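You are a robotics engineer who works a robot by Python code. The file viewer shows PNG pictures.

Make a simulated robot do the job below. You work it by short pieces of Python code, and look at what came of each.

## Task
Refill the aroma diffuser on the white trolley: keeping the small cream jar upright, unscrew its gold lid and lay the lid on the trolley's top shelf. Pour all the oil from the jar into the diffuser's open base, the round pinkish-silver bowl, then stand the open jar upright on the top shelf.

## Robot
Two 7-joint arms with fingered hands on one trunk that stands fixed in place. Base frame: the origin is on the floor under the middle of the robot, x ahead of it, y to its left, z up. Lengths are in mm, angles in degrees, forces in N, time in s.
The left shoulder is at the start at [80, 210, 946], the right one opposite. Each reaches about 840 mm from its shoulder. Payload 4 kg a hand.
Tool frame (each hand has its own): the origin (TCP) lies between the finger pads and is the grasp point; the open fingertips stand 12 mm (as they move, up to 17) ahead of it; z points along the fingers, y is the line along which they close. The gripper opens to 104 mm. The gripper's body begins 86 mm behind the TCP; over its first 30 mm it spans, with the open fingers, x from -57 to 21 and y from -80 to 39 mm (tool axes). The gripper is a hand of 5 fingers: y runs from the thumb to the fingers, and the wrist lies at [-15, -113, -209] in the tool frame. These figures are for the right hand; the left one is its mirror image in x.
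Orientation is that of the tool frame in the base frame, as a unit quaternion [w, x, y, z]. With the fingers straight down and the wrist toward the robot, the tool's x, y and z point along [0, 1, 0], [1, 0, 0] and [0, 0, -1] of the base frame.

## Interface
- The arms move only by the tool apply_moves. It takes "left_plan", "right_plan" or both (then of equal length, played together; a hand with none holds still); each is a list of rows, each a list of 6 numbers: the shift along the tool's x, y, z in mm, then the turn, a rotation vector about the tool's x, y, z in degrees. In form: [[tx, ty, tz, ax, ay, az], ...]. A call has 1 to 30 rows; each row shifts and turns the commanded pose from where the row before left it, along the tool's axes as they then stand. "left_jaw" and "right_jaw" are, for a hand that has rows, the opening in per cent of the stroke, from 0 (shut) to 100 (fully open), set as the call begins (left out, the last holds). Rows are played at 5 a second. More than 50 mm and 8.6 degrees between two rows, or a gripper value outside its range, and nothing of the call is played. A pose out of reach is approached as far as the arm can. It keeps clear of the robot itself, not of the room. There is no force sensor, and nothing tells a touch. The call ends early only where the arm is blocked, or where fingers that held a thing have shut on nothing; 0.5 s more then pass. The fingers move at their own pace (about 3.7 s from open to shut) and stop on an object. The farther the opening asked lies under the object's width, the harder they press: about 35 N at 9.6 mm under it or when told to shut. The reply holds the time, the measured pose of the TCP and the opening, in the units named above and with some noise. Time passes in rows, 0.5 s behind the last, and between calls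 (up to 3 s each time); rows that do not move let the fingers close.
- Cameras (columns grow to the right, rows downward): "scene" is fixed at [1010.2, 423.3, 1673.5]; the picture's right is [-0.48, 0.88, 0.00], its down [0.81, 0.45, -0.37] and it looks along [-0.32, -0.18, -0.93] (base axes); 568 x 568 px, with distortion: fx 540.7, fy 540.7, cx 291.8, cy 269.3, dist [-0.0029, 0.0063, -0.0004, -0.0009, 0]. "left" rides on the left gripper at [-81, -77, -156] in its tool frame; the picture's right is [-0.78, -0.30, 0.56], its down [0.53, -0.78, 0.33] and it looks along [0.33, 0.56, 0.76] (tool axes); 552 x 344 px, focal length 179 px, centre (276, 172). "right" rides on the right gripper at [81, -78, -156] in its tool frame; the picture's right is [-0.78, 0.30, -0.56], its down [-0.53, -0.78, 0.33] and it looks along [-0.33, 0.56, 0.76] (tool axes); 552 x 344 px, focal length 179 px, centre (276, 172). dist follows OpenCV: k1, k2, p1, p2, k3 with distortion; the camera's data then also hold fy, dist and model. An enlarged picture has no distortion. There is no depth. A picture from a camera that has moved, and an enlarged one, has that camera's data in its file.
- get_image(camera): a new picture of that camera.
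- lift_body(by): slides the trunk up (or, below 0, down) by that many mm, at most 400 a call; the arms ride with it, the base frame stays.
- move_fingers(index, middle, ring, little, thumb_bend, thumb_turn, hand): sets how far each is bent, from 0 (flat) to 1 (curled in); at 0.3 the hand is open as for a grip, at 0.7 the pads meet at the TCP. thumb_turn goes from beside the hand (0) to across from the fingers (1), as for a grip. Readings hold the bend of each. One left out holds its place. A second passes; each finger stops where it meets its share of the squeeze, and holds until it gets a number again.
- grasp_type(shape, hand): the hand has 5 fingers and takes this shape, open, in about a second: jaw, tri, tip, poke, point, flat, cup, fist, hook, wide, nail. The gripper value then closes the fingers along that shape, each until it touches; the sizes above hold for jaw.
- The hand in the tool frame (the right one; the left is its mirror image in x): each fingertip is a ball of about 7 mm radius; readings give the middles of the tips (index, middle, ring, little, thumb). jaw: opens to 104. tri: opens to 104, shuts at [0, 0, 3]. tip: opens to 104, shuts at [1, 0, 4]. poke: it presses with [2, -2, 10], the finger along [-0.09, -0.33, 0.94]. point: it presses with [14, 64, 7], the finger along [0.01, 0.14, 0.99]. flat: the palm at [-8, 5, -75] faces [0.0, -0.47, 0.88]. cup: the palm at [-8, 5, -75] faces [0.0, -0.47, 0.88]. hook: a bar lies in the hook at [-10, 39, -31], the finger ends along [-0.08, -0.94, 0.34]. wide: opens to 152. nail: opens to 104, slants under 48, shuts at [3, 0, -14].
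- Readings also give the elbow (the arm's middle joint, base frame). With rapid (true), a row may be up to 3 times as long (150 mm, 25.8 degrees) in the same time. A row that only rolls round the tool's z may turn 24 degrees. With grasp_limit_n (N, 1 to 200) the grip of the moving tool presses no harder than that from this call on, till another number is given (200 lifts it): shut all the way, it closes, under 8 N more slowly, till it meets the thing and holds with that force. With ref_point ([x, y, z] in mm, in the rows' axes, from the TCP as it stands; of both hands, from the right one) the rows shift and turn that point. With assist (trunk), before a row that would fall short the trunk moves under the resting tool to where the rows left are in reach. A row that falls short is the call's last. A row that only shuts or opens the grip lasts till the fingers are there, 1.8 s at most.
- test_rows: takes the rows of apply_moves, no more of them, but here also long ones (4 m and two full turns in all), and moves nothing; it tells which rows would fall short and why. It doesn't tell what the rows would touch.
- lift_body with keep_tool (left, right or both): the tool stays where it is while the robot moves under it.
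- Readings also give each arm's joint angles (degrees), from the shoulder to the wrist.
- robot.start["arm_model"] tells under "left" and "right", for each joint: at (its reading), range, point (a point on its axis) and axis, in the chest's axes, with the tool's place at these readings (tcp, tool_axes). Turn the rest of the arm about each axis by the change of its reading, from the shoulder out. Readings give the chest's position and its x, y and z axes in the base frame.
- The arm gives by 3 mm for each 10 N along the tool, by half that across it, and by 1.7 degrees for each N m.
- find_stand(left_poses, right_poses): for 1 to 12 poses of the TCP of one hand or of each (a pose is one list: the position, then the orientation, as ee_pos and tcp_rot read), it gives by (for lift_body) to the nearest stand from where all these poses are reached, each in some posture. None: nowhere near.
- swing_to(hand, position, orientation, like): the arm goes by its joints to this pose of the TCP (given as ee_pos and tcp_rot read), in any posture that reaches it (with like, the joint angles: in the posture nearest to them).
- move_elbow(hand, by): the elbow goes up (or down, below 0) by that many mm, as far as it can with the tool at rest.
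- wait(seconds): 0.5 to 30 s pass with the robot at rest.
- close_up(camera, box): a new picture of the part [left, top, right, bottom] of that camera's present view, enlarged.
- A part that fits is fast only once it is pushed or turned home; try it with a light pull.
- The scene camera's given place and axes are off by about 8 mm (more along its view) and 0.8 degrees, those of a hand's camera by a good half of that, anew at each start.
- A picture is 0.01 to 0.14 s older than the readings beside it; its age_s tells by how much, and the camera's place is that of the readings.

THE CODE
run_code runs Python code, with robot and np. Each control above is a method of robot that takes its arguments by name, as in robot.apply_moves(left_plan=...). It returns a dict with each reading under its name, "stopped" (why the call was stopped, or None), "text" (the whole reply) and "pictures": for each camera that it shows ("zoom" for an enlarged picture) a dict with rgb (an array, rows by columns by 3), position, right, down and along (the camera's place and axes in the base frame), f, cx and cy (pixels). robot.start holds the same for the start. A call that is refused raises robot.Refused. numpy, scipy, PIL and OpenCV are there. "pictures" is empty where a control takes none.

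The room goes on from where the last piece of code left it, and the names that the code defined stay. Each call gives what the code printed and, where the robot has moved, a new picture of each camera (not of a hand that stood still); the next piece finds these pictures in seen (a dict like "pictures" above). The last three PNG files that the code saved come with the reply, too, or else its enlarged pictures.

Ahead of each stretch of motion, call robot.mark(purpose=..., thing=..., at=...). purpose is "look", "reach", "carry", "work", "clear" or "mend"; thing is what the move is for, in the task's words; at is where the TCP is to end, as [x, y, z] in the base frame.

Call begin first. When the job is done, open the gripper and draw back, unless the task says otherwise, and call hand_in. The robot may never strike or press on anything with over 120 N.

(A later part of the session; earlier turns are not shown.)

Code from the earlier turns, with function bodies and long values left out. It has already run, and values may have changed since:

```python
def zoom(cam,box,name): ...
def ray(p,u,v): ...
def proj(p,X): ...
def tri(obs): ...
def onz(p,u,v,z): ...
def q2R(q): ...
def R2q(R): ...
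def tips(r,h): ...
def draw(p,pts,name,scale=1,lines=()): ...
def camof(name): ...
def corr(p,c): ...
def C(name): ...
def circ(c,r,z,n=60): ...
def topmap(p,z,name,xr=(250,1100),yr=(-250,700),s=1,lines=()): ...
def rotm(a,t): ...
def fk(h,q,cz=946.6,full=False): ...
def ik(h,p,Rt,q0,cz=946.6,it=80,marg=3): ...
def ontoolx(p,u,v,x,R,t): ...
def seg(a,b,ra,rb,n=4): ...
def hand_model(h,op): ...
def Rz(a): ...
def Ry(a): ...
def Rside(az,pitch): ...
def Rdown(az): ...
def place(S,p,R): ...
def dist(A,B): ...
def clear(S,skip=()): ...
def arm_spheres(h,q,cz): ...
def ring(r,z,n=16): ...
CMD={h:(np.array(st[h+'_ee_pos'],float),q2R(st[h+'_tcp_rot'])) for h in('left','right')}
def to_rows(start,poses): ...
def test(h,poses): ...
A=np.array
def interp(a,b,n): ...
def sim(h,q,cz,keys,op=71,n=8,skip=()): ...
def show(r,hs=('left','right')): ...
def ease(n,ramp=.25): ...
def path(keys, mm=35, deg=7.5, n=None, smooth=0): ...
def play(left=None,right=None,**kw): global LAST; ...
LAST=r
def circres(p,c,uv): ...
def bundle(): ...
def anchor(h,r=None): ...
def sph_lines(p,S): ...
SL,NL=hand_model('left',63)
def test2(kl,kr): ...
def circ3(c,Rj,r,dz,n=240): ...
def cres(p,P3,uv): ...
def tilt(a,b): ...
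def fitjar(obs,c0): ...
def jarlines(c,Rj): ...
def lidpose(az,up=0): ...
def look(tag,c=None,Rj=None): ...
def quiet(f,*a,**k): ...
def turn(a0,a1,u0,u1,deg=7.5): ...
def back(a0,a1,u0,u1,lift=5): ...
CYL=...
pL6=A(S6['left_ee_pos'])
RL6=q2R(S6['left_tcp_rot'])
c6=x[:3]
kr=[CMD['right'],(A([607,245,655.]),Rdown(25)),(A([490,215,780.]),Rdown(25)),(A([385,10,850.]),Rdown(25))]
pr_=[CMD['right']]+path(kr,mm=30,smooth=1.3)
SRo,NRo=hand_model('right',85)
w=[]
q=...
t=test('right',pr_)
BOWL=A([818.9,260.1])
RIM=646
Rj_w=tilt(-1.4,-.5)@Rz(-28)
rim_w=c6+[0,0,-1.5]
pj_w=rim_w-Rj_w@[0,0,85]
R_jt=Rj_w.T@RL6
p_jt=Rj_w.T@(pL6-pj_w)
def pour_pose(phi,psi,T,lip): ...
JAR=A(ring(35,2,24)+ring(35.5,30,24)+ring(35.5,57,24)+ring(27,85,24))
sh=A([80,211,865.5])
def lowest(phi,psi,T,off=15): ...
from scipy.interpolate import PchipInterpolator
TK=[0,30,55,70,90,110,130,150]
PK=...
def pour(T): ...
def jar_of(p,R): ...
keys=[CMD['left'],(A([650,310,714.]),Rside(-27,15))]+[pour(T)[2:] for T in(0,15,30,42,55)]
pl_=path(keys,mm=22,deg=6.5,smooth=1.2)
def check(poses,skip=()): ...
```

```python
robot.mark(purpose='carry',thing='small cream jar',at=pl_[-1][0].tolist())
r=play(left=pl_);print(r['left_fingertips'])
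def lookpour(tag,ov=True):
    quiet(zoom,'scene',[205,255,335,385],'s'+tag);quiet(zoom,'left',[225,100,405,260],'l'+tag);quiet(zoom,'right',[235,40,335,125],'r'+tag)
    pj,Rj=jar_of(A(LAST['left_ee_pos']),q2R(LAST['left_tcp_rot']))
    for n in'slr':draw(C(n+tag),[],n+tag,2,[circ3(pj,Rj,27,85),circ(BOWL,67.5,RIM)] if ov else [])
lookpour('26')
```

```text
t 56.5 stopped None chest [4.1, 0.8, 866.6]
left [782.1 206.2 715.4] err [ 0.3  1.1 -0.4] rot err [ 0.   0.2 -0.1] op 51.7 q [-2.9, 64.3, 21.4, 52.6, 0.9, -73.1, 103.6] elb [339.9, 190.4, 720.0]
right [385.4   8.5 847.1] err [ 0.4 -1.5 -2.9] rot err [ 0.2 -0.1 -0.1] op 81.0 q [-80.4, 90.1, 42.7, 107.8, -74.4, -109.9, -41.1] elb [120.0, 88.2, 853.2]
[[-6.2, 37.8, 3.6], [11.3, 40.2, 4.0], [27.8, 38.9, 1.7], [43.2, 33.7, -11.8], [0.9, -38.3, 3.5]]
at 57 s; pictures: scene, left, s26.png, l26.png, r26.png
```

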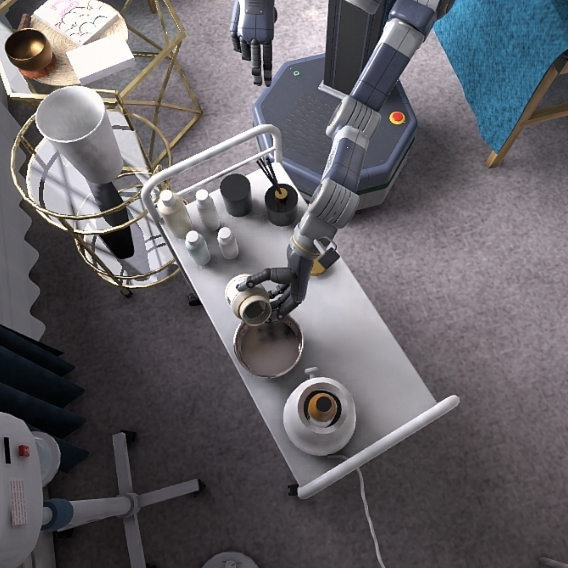

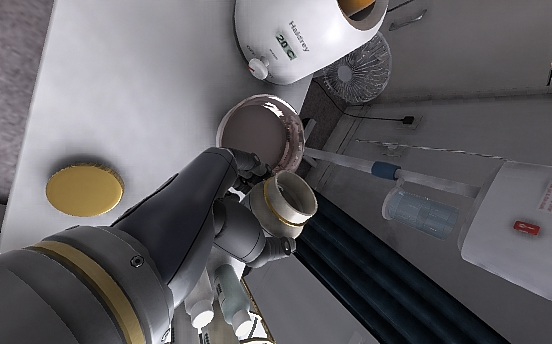

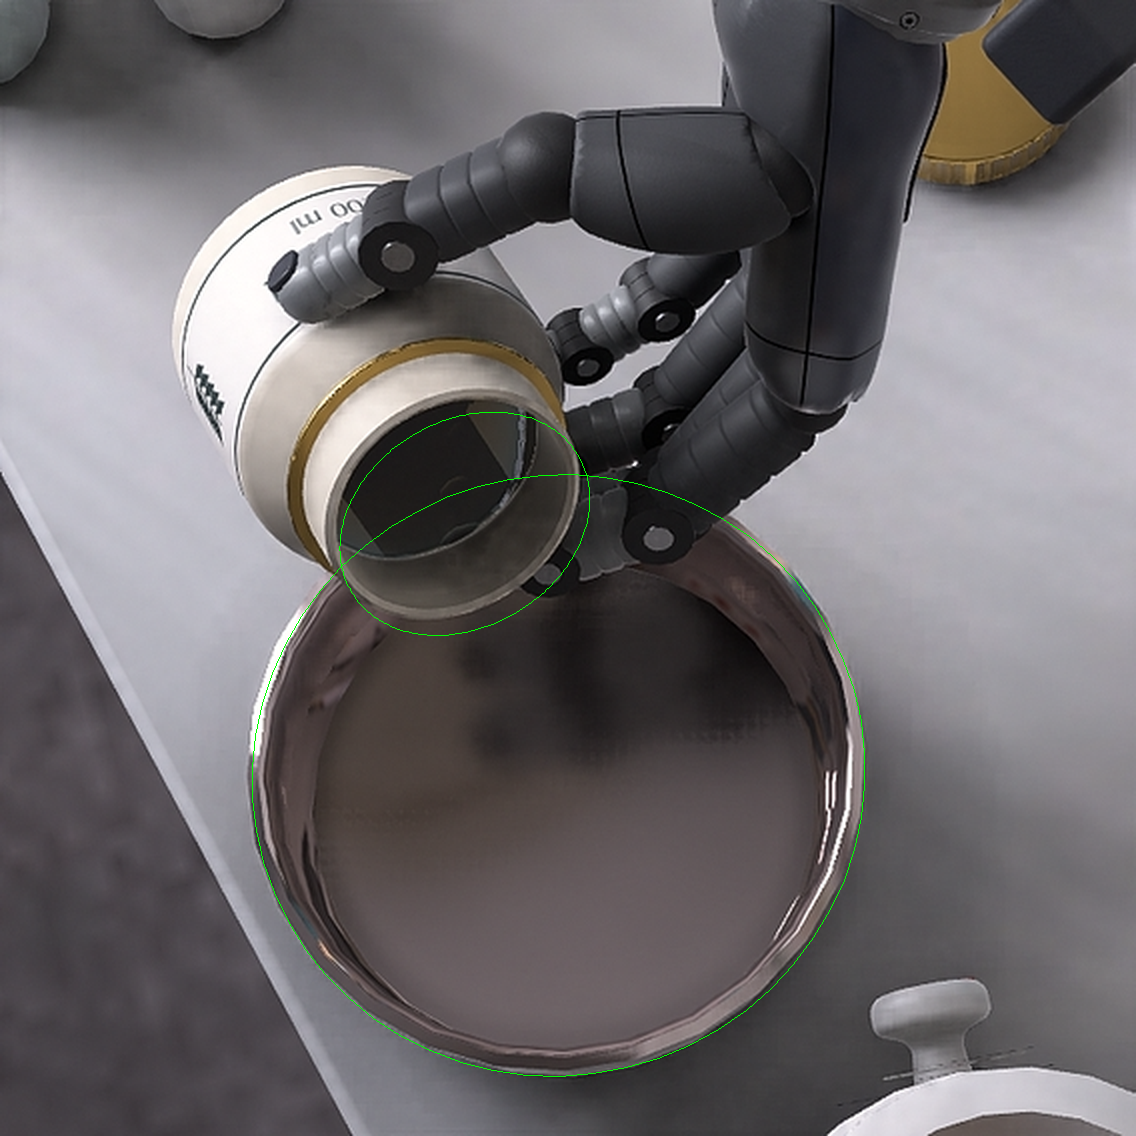

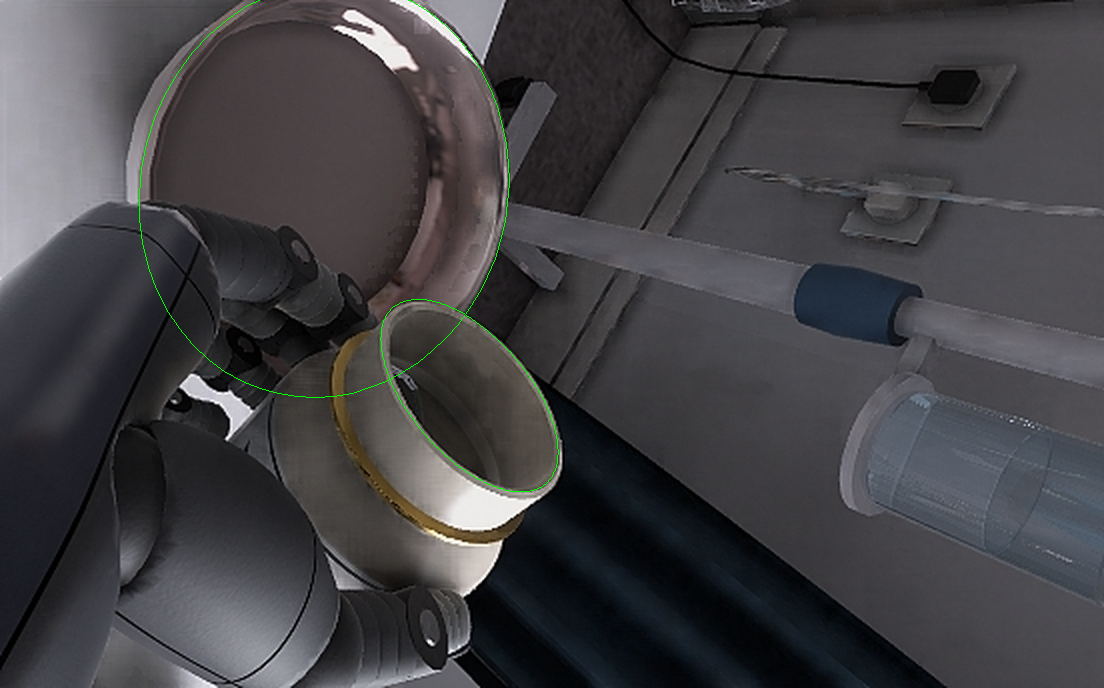

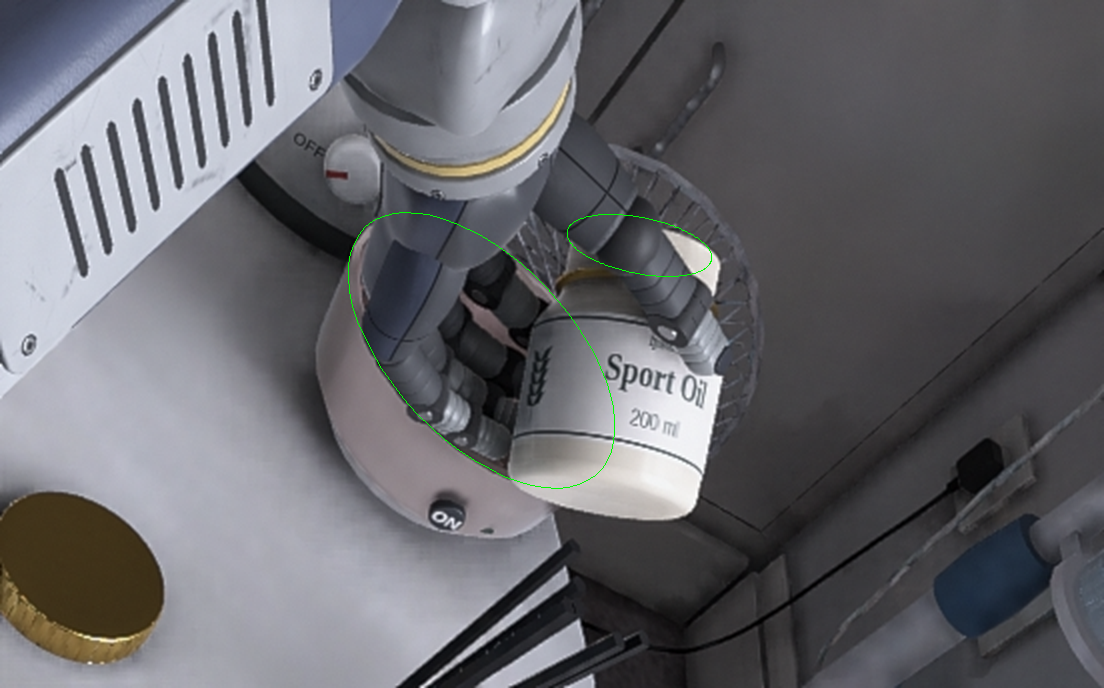

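```python
def pp(T):
    p,R=pour(T)[2:];return (p+A([3,5,1.5])*np.clip((T-55)/10,0,1),R)
robot.mark(purpose='work',thing='oil into the diffuser base',at=pp(148)[0].tolist())
r=play(left=[pp(T) for T in np.linspace(55,88,23)[1:]]);print(r['left_fingertips'])
lookpour('27',False)
```

```text
t 61.3 stopped None chest [4.2, 0.9, 866.6]
left [799.3 215.8 719.5] err [ 0.9  0.4 -2. ] rot err [-0.2 -0.   0.1] op 51.0 q [2.4, 72.4, 34.7, 36.0, 11.1, -75.4, 115.8] elb [360.4, 210.5, 761.7]
right [385.4   8.5 847.1] err [ 0.4 -1.5 -2.9] rot err [ 0.4 -0.1 -0.1] op 81.0 q [-80.4, 90.1, 42.7, 107.9, -74.4, -109.9, -41.1] elb [120.0, 88.2, 853.2]
[[-7.4, 37.7, 3.9], [11.0, 38.7, 4.2], [27.1, 38.0, 1.0], [43.1, 30.6, -11.3], [-1.7, -38.9, 3.7]]
at 63 s; pictures: scene, left, s27.png, l27.png, r27.png
```

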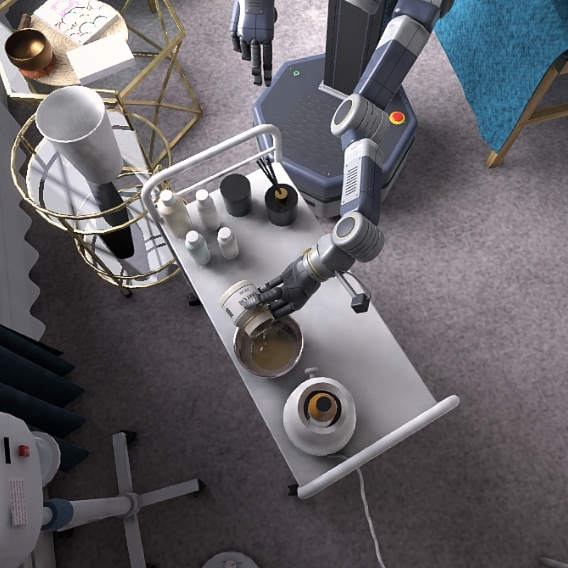

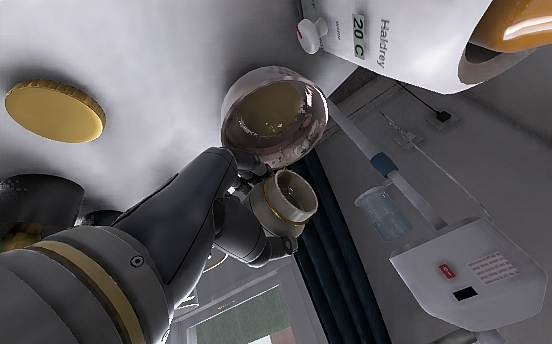

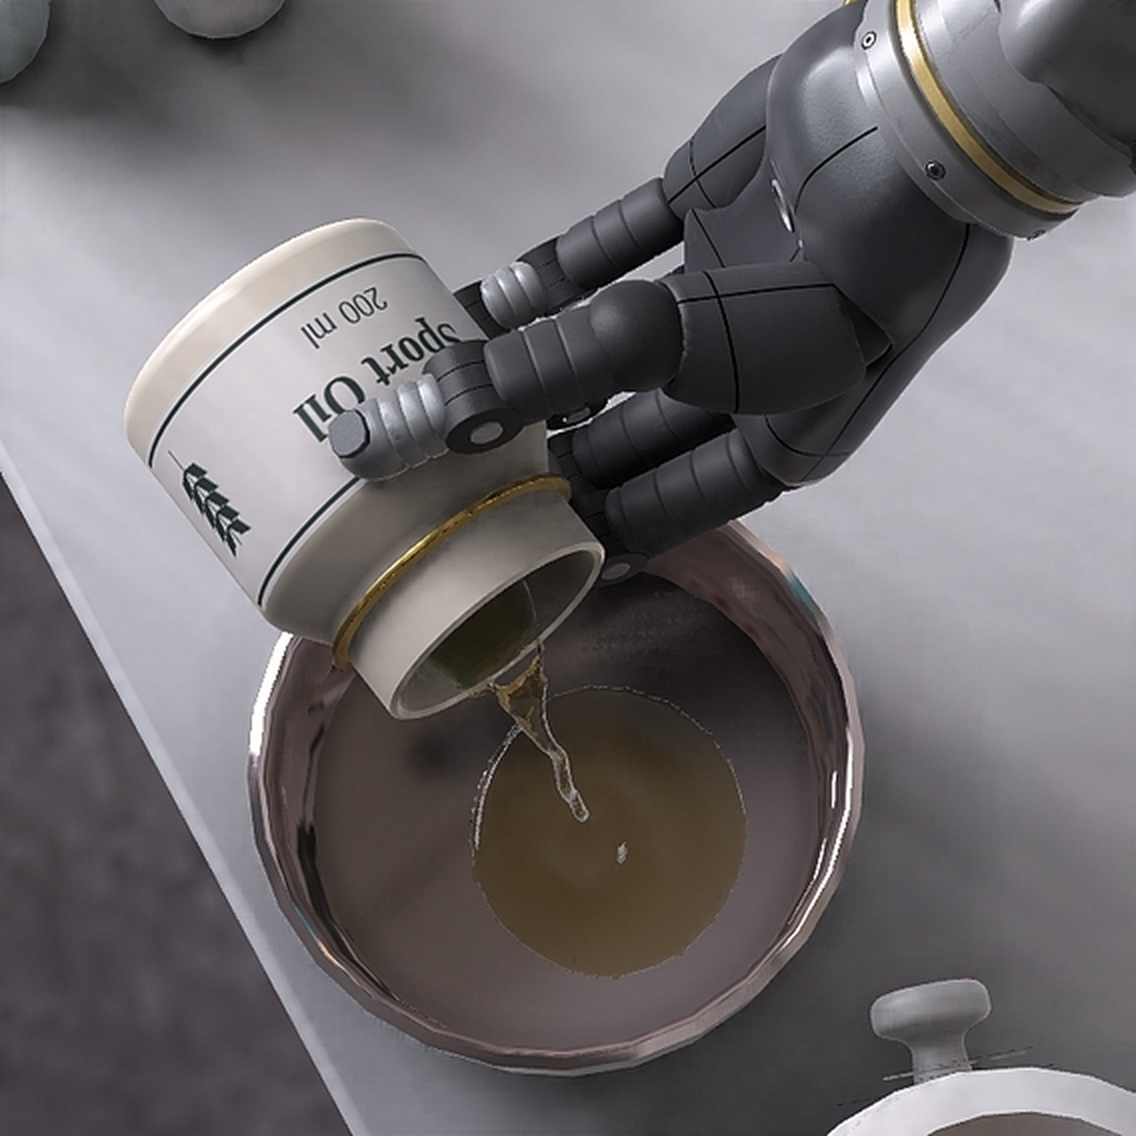

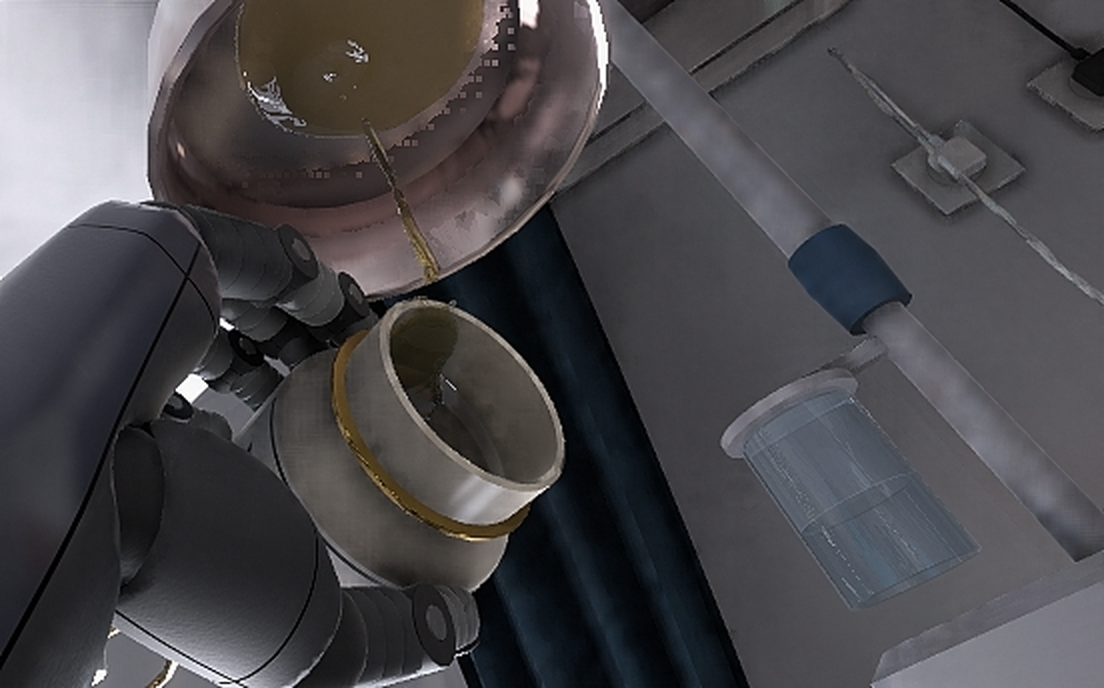

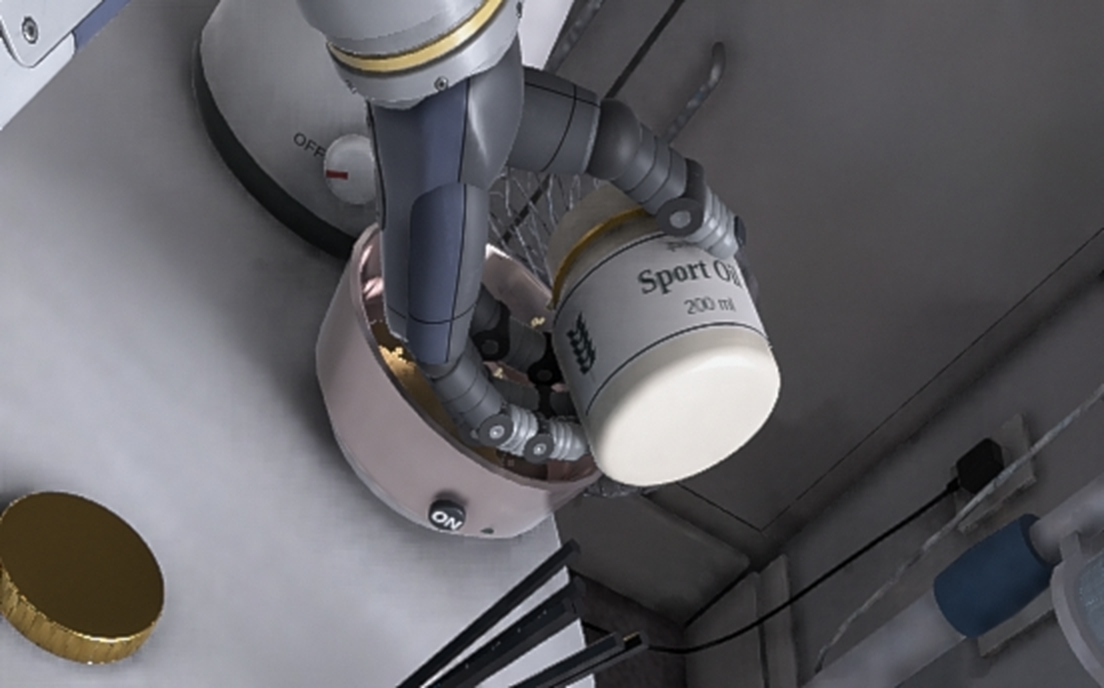

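```python
def pp(T):
    p,R=pour(T)[2:];return (p+A([3,5,1.5])*np.clip((T-55)/10,0,1)+A([-2,-6,0])*np.clip((T-88)/40,0,1),R)
r=play(left=[pp(T) for T in np.linspace(88,148,31)[1:]]);print(r['left_fingertips'])
r=robot.wait(seconds=2)
lookpour('28',False)
```

```text
t 72.3 stopped None chest [4.1, 1.0, 866.6]
left [817.9 257.  725.3] err [ 0.2 -0.1 -0.2] rot err [ 0.2 -0.2 -0. ] op 51.0 q [3.0, 68.0, 61.2, 31.1, 34.5, -67.4, 136.3] elb [357.1, 208.4, 746.9]
right [385.4   8.6 847.2] err [ 0.4 -1.4 -2.8] rot err [ 0.2 -0.1 -0.1] op 81.0 q [-80.4, 90.1, 42.7, 107.9, -74.4, -109.9, -41.1] elb [120.0, 88.2, 853.2]
[[-7.4, 37.7, 3.9], [11.0, 38.7, 4.2], [27.1, 38.0, 1.0], [43.1, 30.4, -11.8], [-1.7, -38.4, 2.4]]
at 76 s; pictures: scene, left, s28.png, l28.png, r28.png
```

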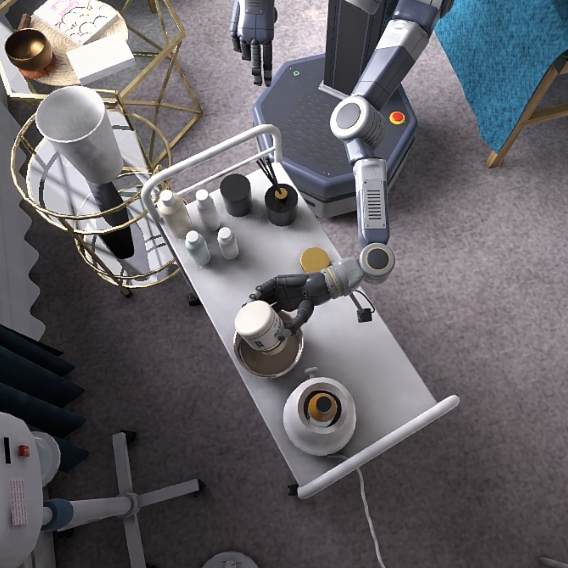

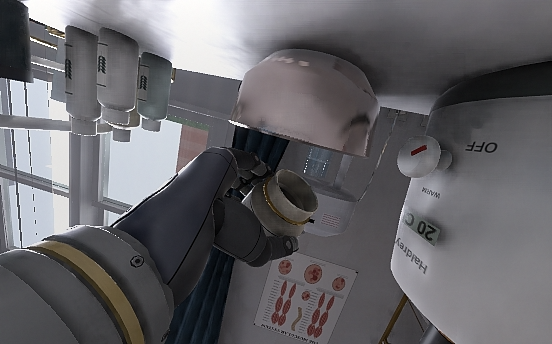

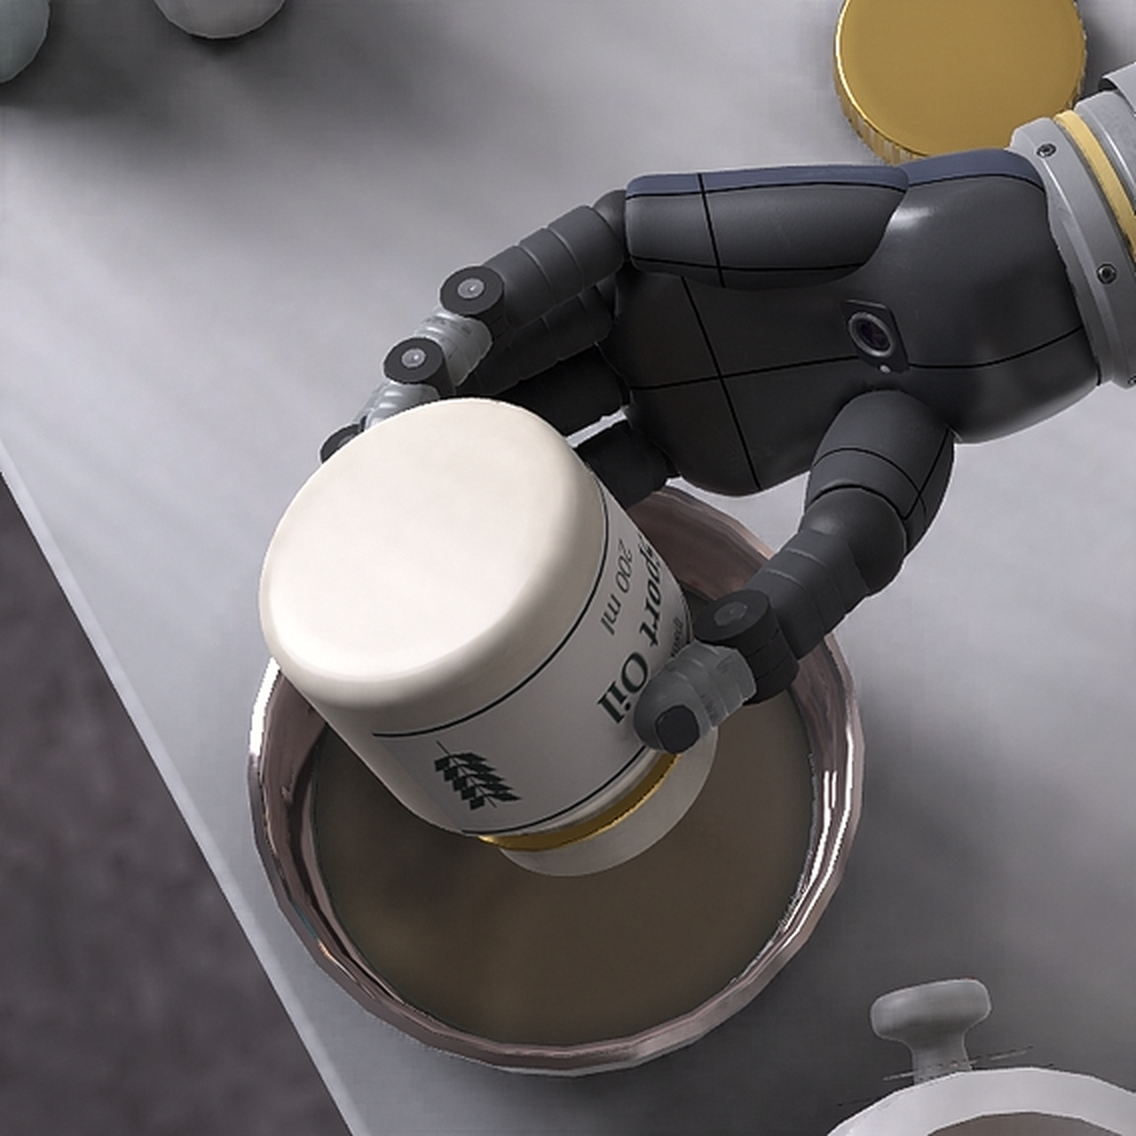

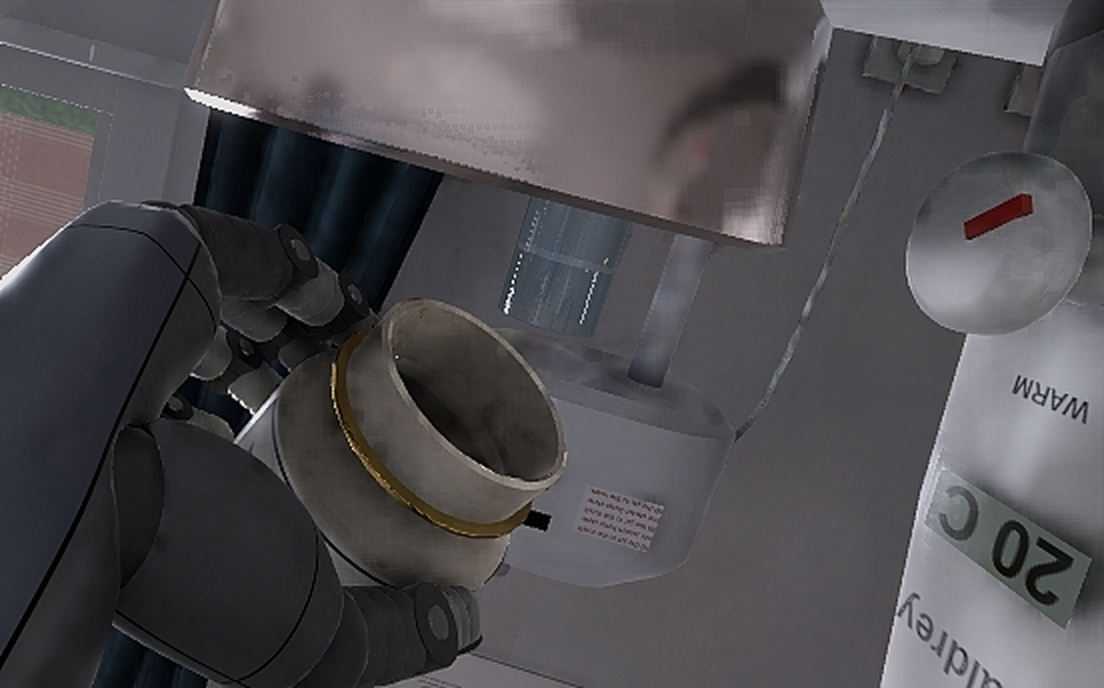

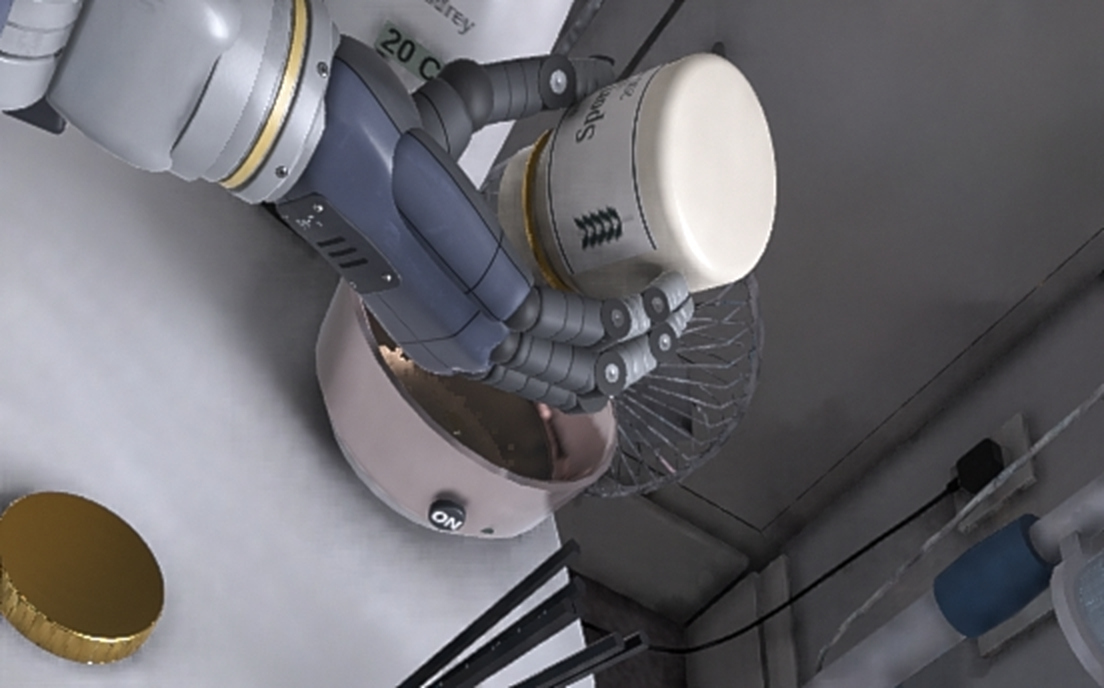

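```python
def bright(n,g=.6,s=2):
    p=dict(C(n));p['rgb']=(255*(p['rgb']/255.)**g).astype(np.uint8);draw(p,[],n,s)
quiet(zoom,'left',[250,150,346,225],'l29');bright('l29')
r=robot.wait(seconds=4)
quiet(zoom,'left',[250,150,346,225],'l30');bright('l30')
```

```text
at 80 s; pictures: scene, l29.png, l30.png
```

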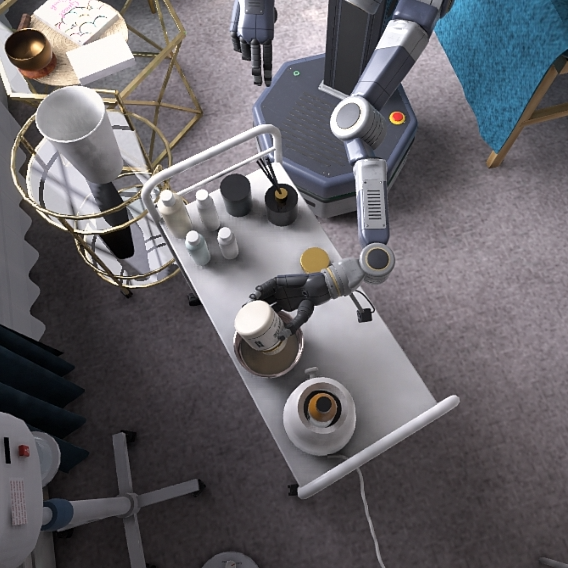

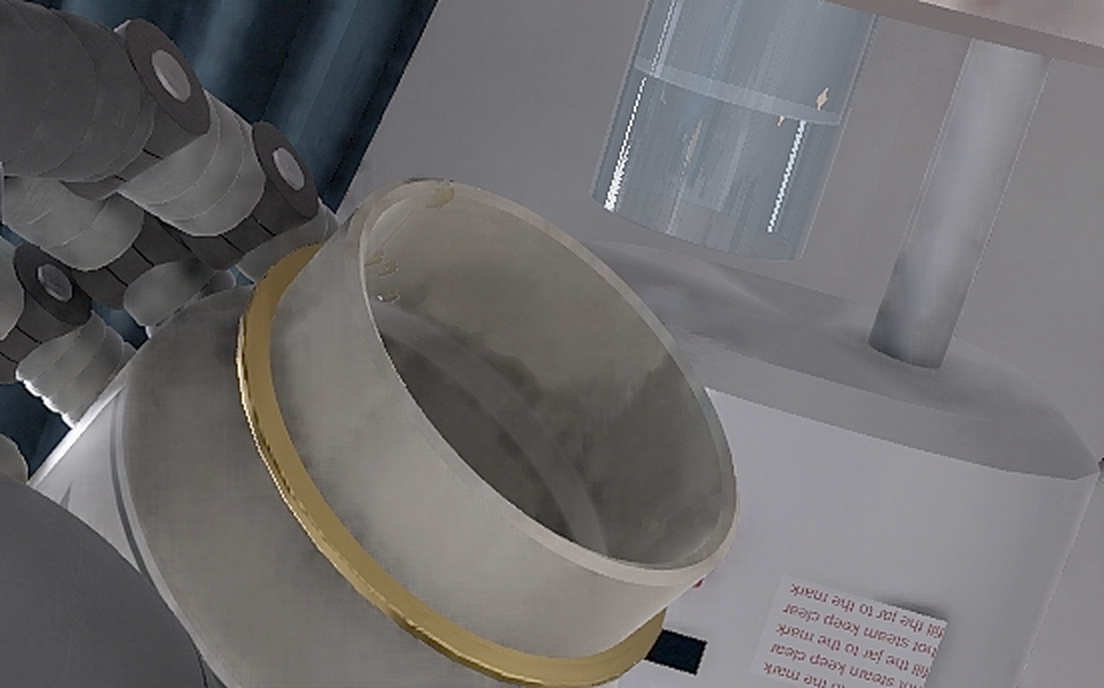

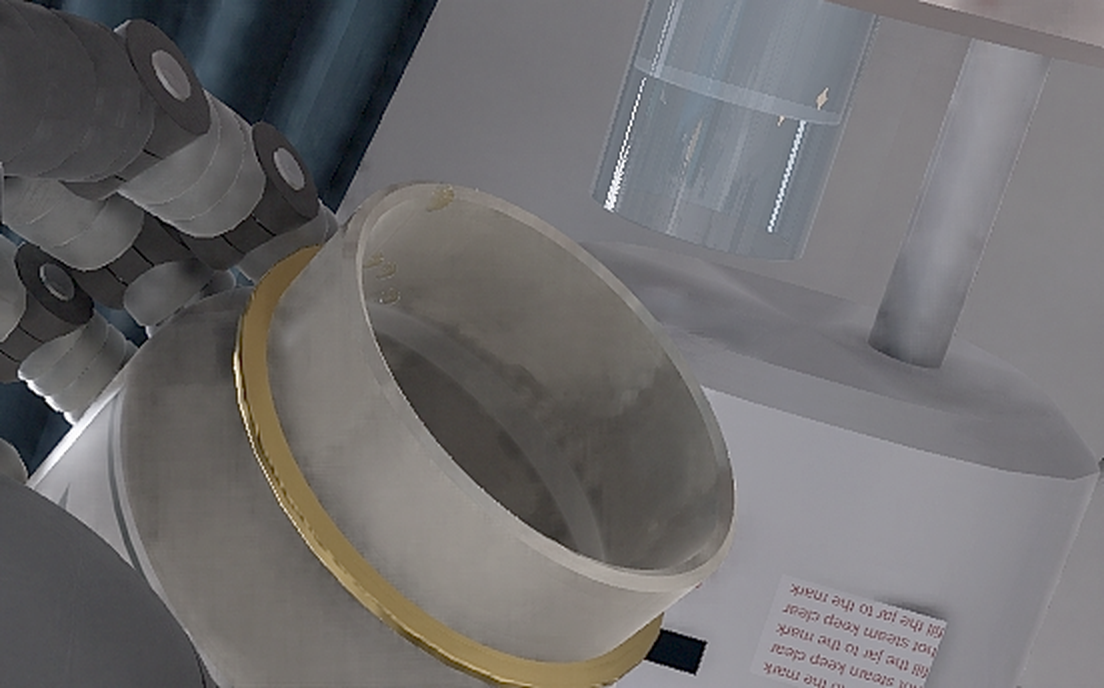

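```python
keys=[CMD['left']]+[(pp(T)[0]+[0,0,3],pp(T)[1]) for T in(130,110,90,70)]+[(A([780,216,722.]),pour(45)[3]),(A([755,240,720.]),pour(18)[3]),(A([700,305,706.]),Rside(-25,15)),(A([672,331,675.]),Rside(-25,15)),(A([669,334,652.]),Rside(-25,15))]
pl_=path(keys,mm=24,deg=8.0,smooth=1.0,n=30)
rw=A(to_rows(CMD['left'],pl_));print(np.linalg.norm(rw[:,:3],axis=1).max(),np.linalg.norm(rw[:,3:],axis=1).max())
q=A(LAST['left_joint angles']);w=[]
for p,R in pl_:
    q,e=ik('left',p,R,q,866.6,marg=0);w.append(clear(np.r_[place(SL,p,R),place(JAR,*jar_of(p,R)),arm_spheres('left',q,866.6)])[:2])
t=test('left',pl_);print(w,t.split('\n')[0])
if 'every row' in t and min(w)[0]>10:
    robot.mark(purpose='carry',thing='open jar',at=[669,334,635])
    r=play(left=pl_);S7=LAST;print(r['left_fingertips'])
    quiet(zoom,'scene',[290,245,385,340],'s31');bright('s31',.7)
    quiet(zoom,'left',[230,150,350,250],'l31');bright('l31',.9)
    quiet(zoom,'right',[165,45,265,120],'r31');bright('r31',.9)
```

```text
23.138316020186082 7.712819897417546
[(16.0, 'bowl'), (15.9, 'bowl'), (15.9, 'bowl'), (16.2, 'bowl'), (16.7, 'bowl'), (18.0, 'bowl'), (19.4, 'bowl'), (17.1, 'bowl'), (16.1, 'bowl'), (16.2, 'bowl'), (16.7, 'bowl'), (17.4, 'bowl'), (15.7, 'bowl'), (14.9, 'bowl'), (15.4, 'bowl'), (17.1, 'bowl'), (16.0, 'bowl'), (15.6, 'bowl'), (15.9, 'bowl'), (16.9, 'bowl'), (16.7, 'bowl'), (15.8, 'bowl'), (16.1, 'bowl'), (21.9, 'bowl'), (33.9, 'bowl'), (45.8, 'bowl'), (40.2, 'shelf'), (31.7, 'shelf'), (23.9, 'shelf'), (19.1, 'shelf')] every row is in reach
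t 86.2 stopped None chest [0.4, 1.5, 865.6]
left [669.1 334.  652.1] err [0.1 0.  0.1] rot err [-0.3 -0.1  0.1] op 50.6 q [9.1, 21.5, 10.3, 86.9, 9.6, -30.4, 67.9] elb [171.0, 220.5, 579.0]
right [385.4   8.5 847.2] err [ 0.4 -1.5 -2.8] rot err [ 0.2 -0.1 -0.1] op 81.0 q [-80.3, 90.1, 42.8, 107.8, -74.3, -109.9, -41.1] elb [120.0, 88.2, 853.2]
[[-7.2, 36.7, 5.1], [11.0, 38.7, 4.2], [26.9, 37.7, 0.0], [42.5, 29.0, -11.9], [-1.9, -38.7, 3.1]]
at 86 s; pictures: scene, left, s31.png, l31.png, r31.png
```

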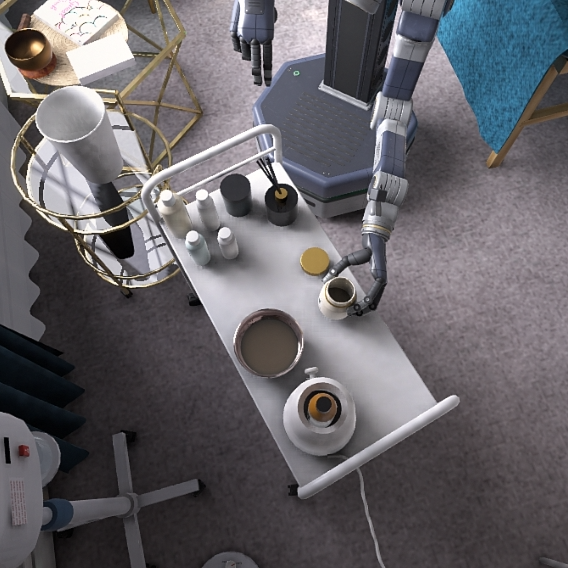

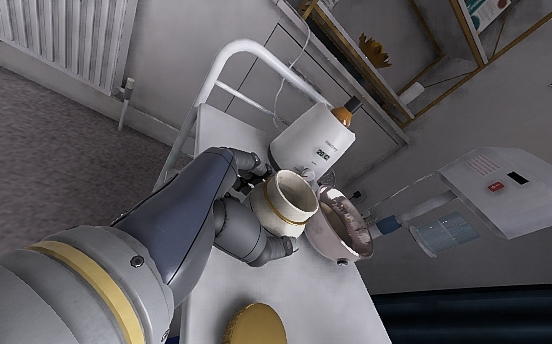

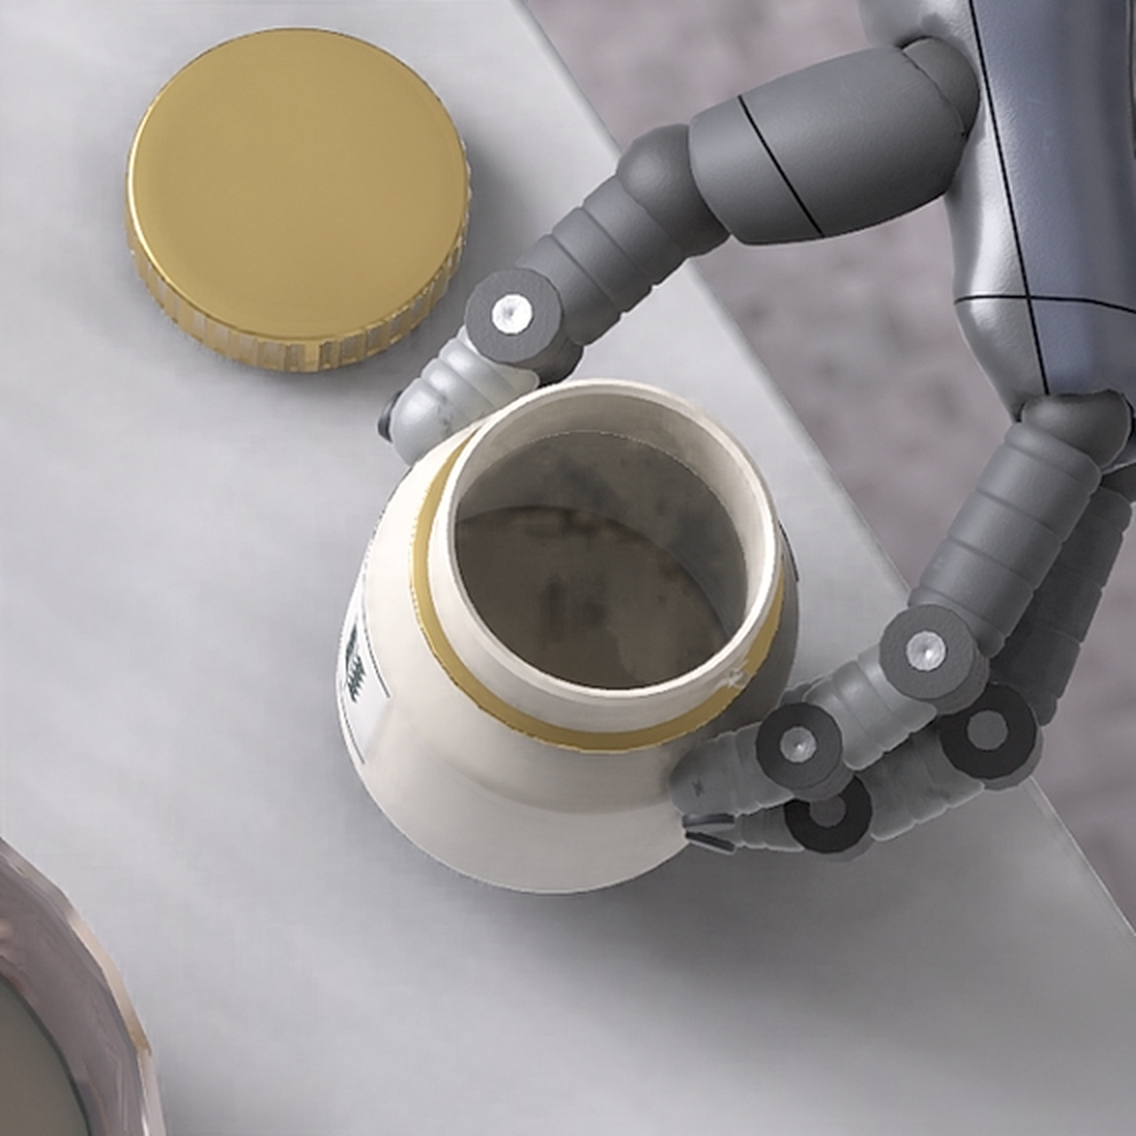

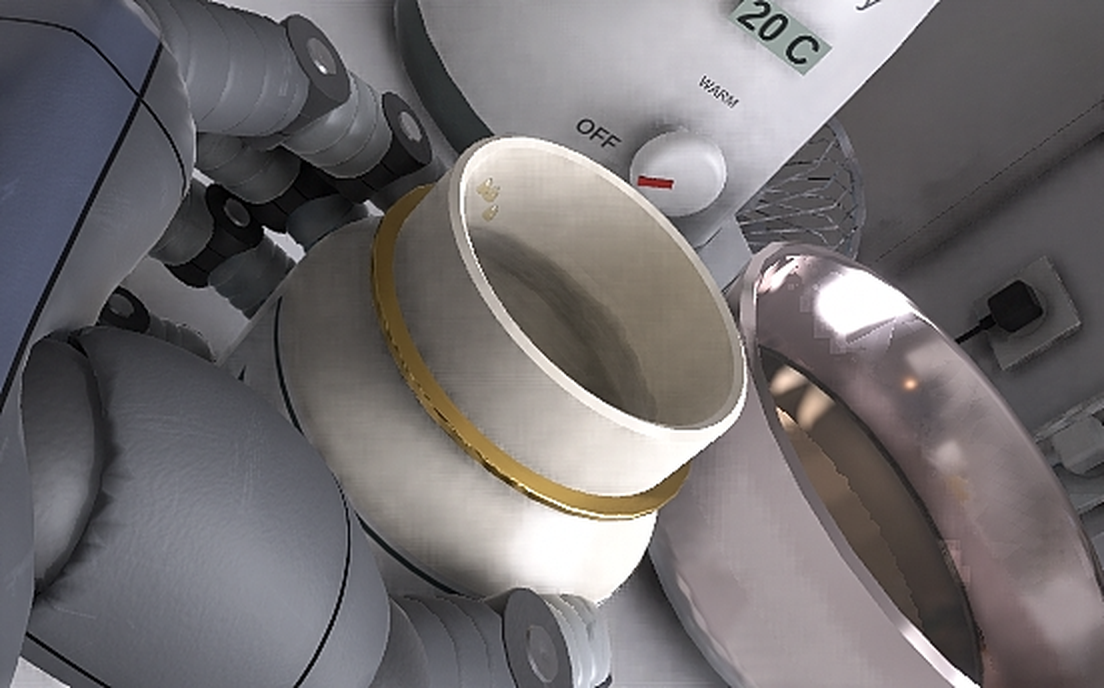

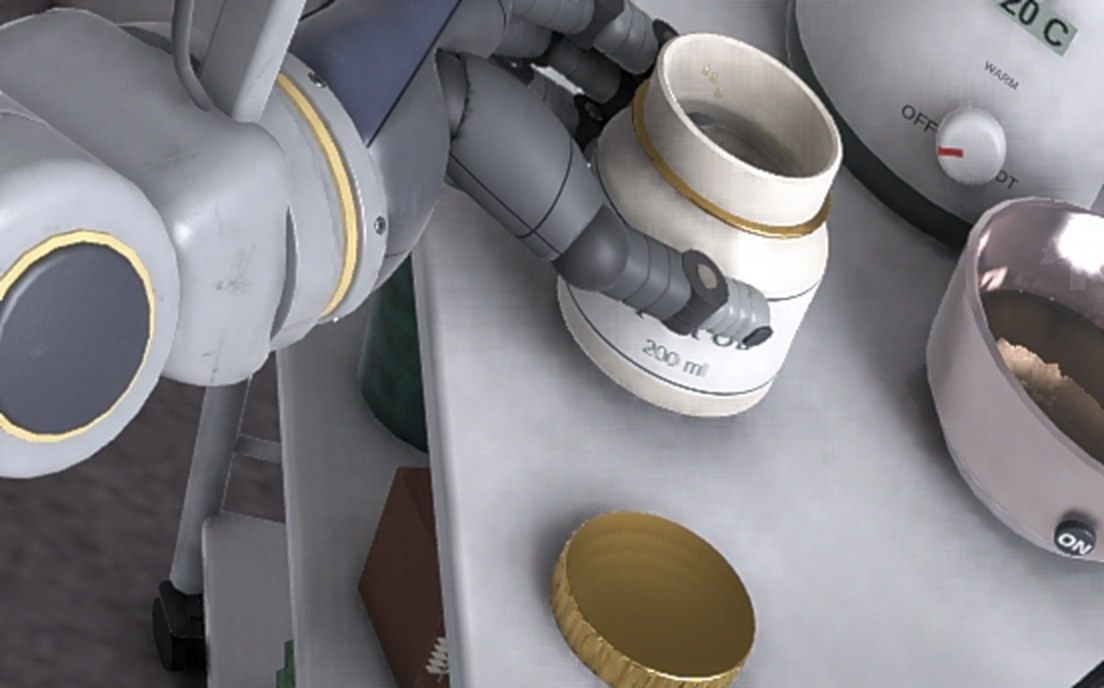

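```python
ob=[('s31',27.3,-2,[(442,540),(780,540),(608,379),(612,702),(489,427),(729,425),(492,655),(730,654)]),
('l31',27.3,-2,[(448,195),(468,152),(512,136),(595,158),(680,226),(735,310),(748,380),(722,430),(675,440),(605,415),(530,352),(473,275)]),
('r31',27.3,-2,[(657,70),(700,33),(760,50),(820,103),(841,150),(800,182),(735,165),(680,118)]),
('l31',35.5,-36,[(281,297),(275,335),(281,385),(298,428),(358,516),(400,557),(448,592)])]
pL=A(S7['left_ee_pos']);x=fitjar(ob,pL+[1,0,41])
dz=x[2]-674.8;print('drop',dz)
Rfix=tilt(*x[3:]).T
tgt=(A([669,334,652-dz-0.8]),Rfix@Rside(-25,15));print(tgt[0],clear(place(SL,*tgt)))
if 14<dz<20 and np.hypot(*x[3:])<5:
    robot.mark(purpose='carry',thing='open jar',at=tgt[0].tolist())
    r=play(left=path([CMD['left'],tgt],n=6));print(r['left_fingertips'])
    quiet(zoom,'left',[230,150,350,250],'l32');bright('l32',.9)
    quiet(zoom,'right',[165,45,265,120],'r32');bright('r32',.9)
```

```text
centre [670.  336.7 690.4] tilt [-3.3 -1. ] axis [-0.018  0.057  0.998] rms 1.92
drop 15.64824939539426
[669.        334.        635.5517506] (7.4, 'shelf', 39)
t 87.7 stopped None chest [0.2, 1.5, 865.7]
left [670.6 333.6 634.8] err [ 1.6 -0.4 -0.8] rot err [-0.1 -0.2  0. ] op 50.6 q [8.9, 20.7, 9.9, 85.4, 7.8, -28.1, 66.3] elb [167.8, 218.5, 577.5]
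right [385.3   8.5 847.2] err [ 0.3 -1.5 -2.8] rot err [ 0.4 -0.1 -0.1] op 81.0 q [-80.3, 90.1, 42.8, 107.8, -74.3, -109.8, -41.1] elb [120.0, 88.2, 853.2]
[[-7.2, 36.7, 5.1], [11.0, 38.7, 4.2], [27.7, 37.8, -0.2], [42.5, 29.0, -11.9], [-1.9, -38.7, 3.1]]
at 88 s; pictures: scene, left, l32.png, r32.png
```

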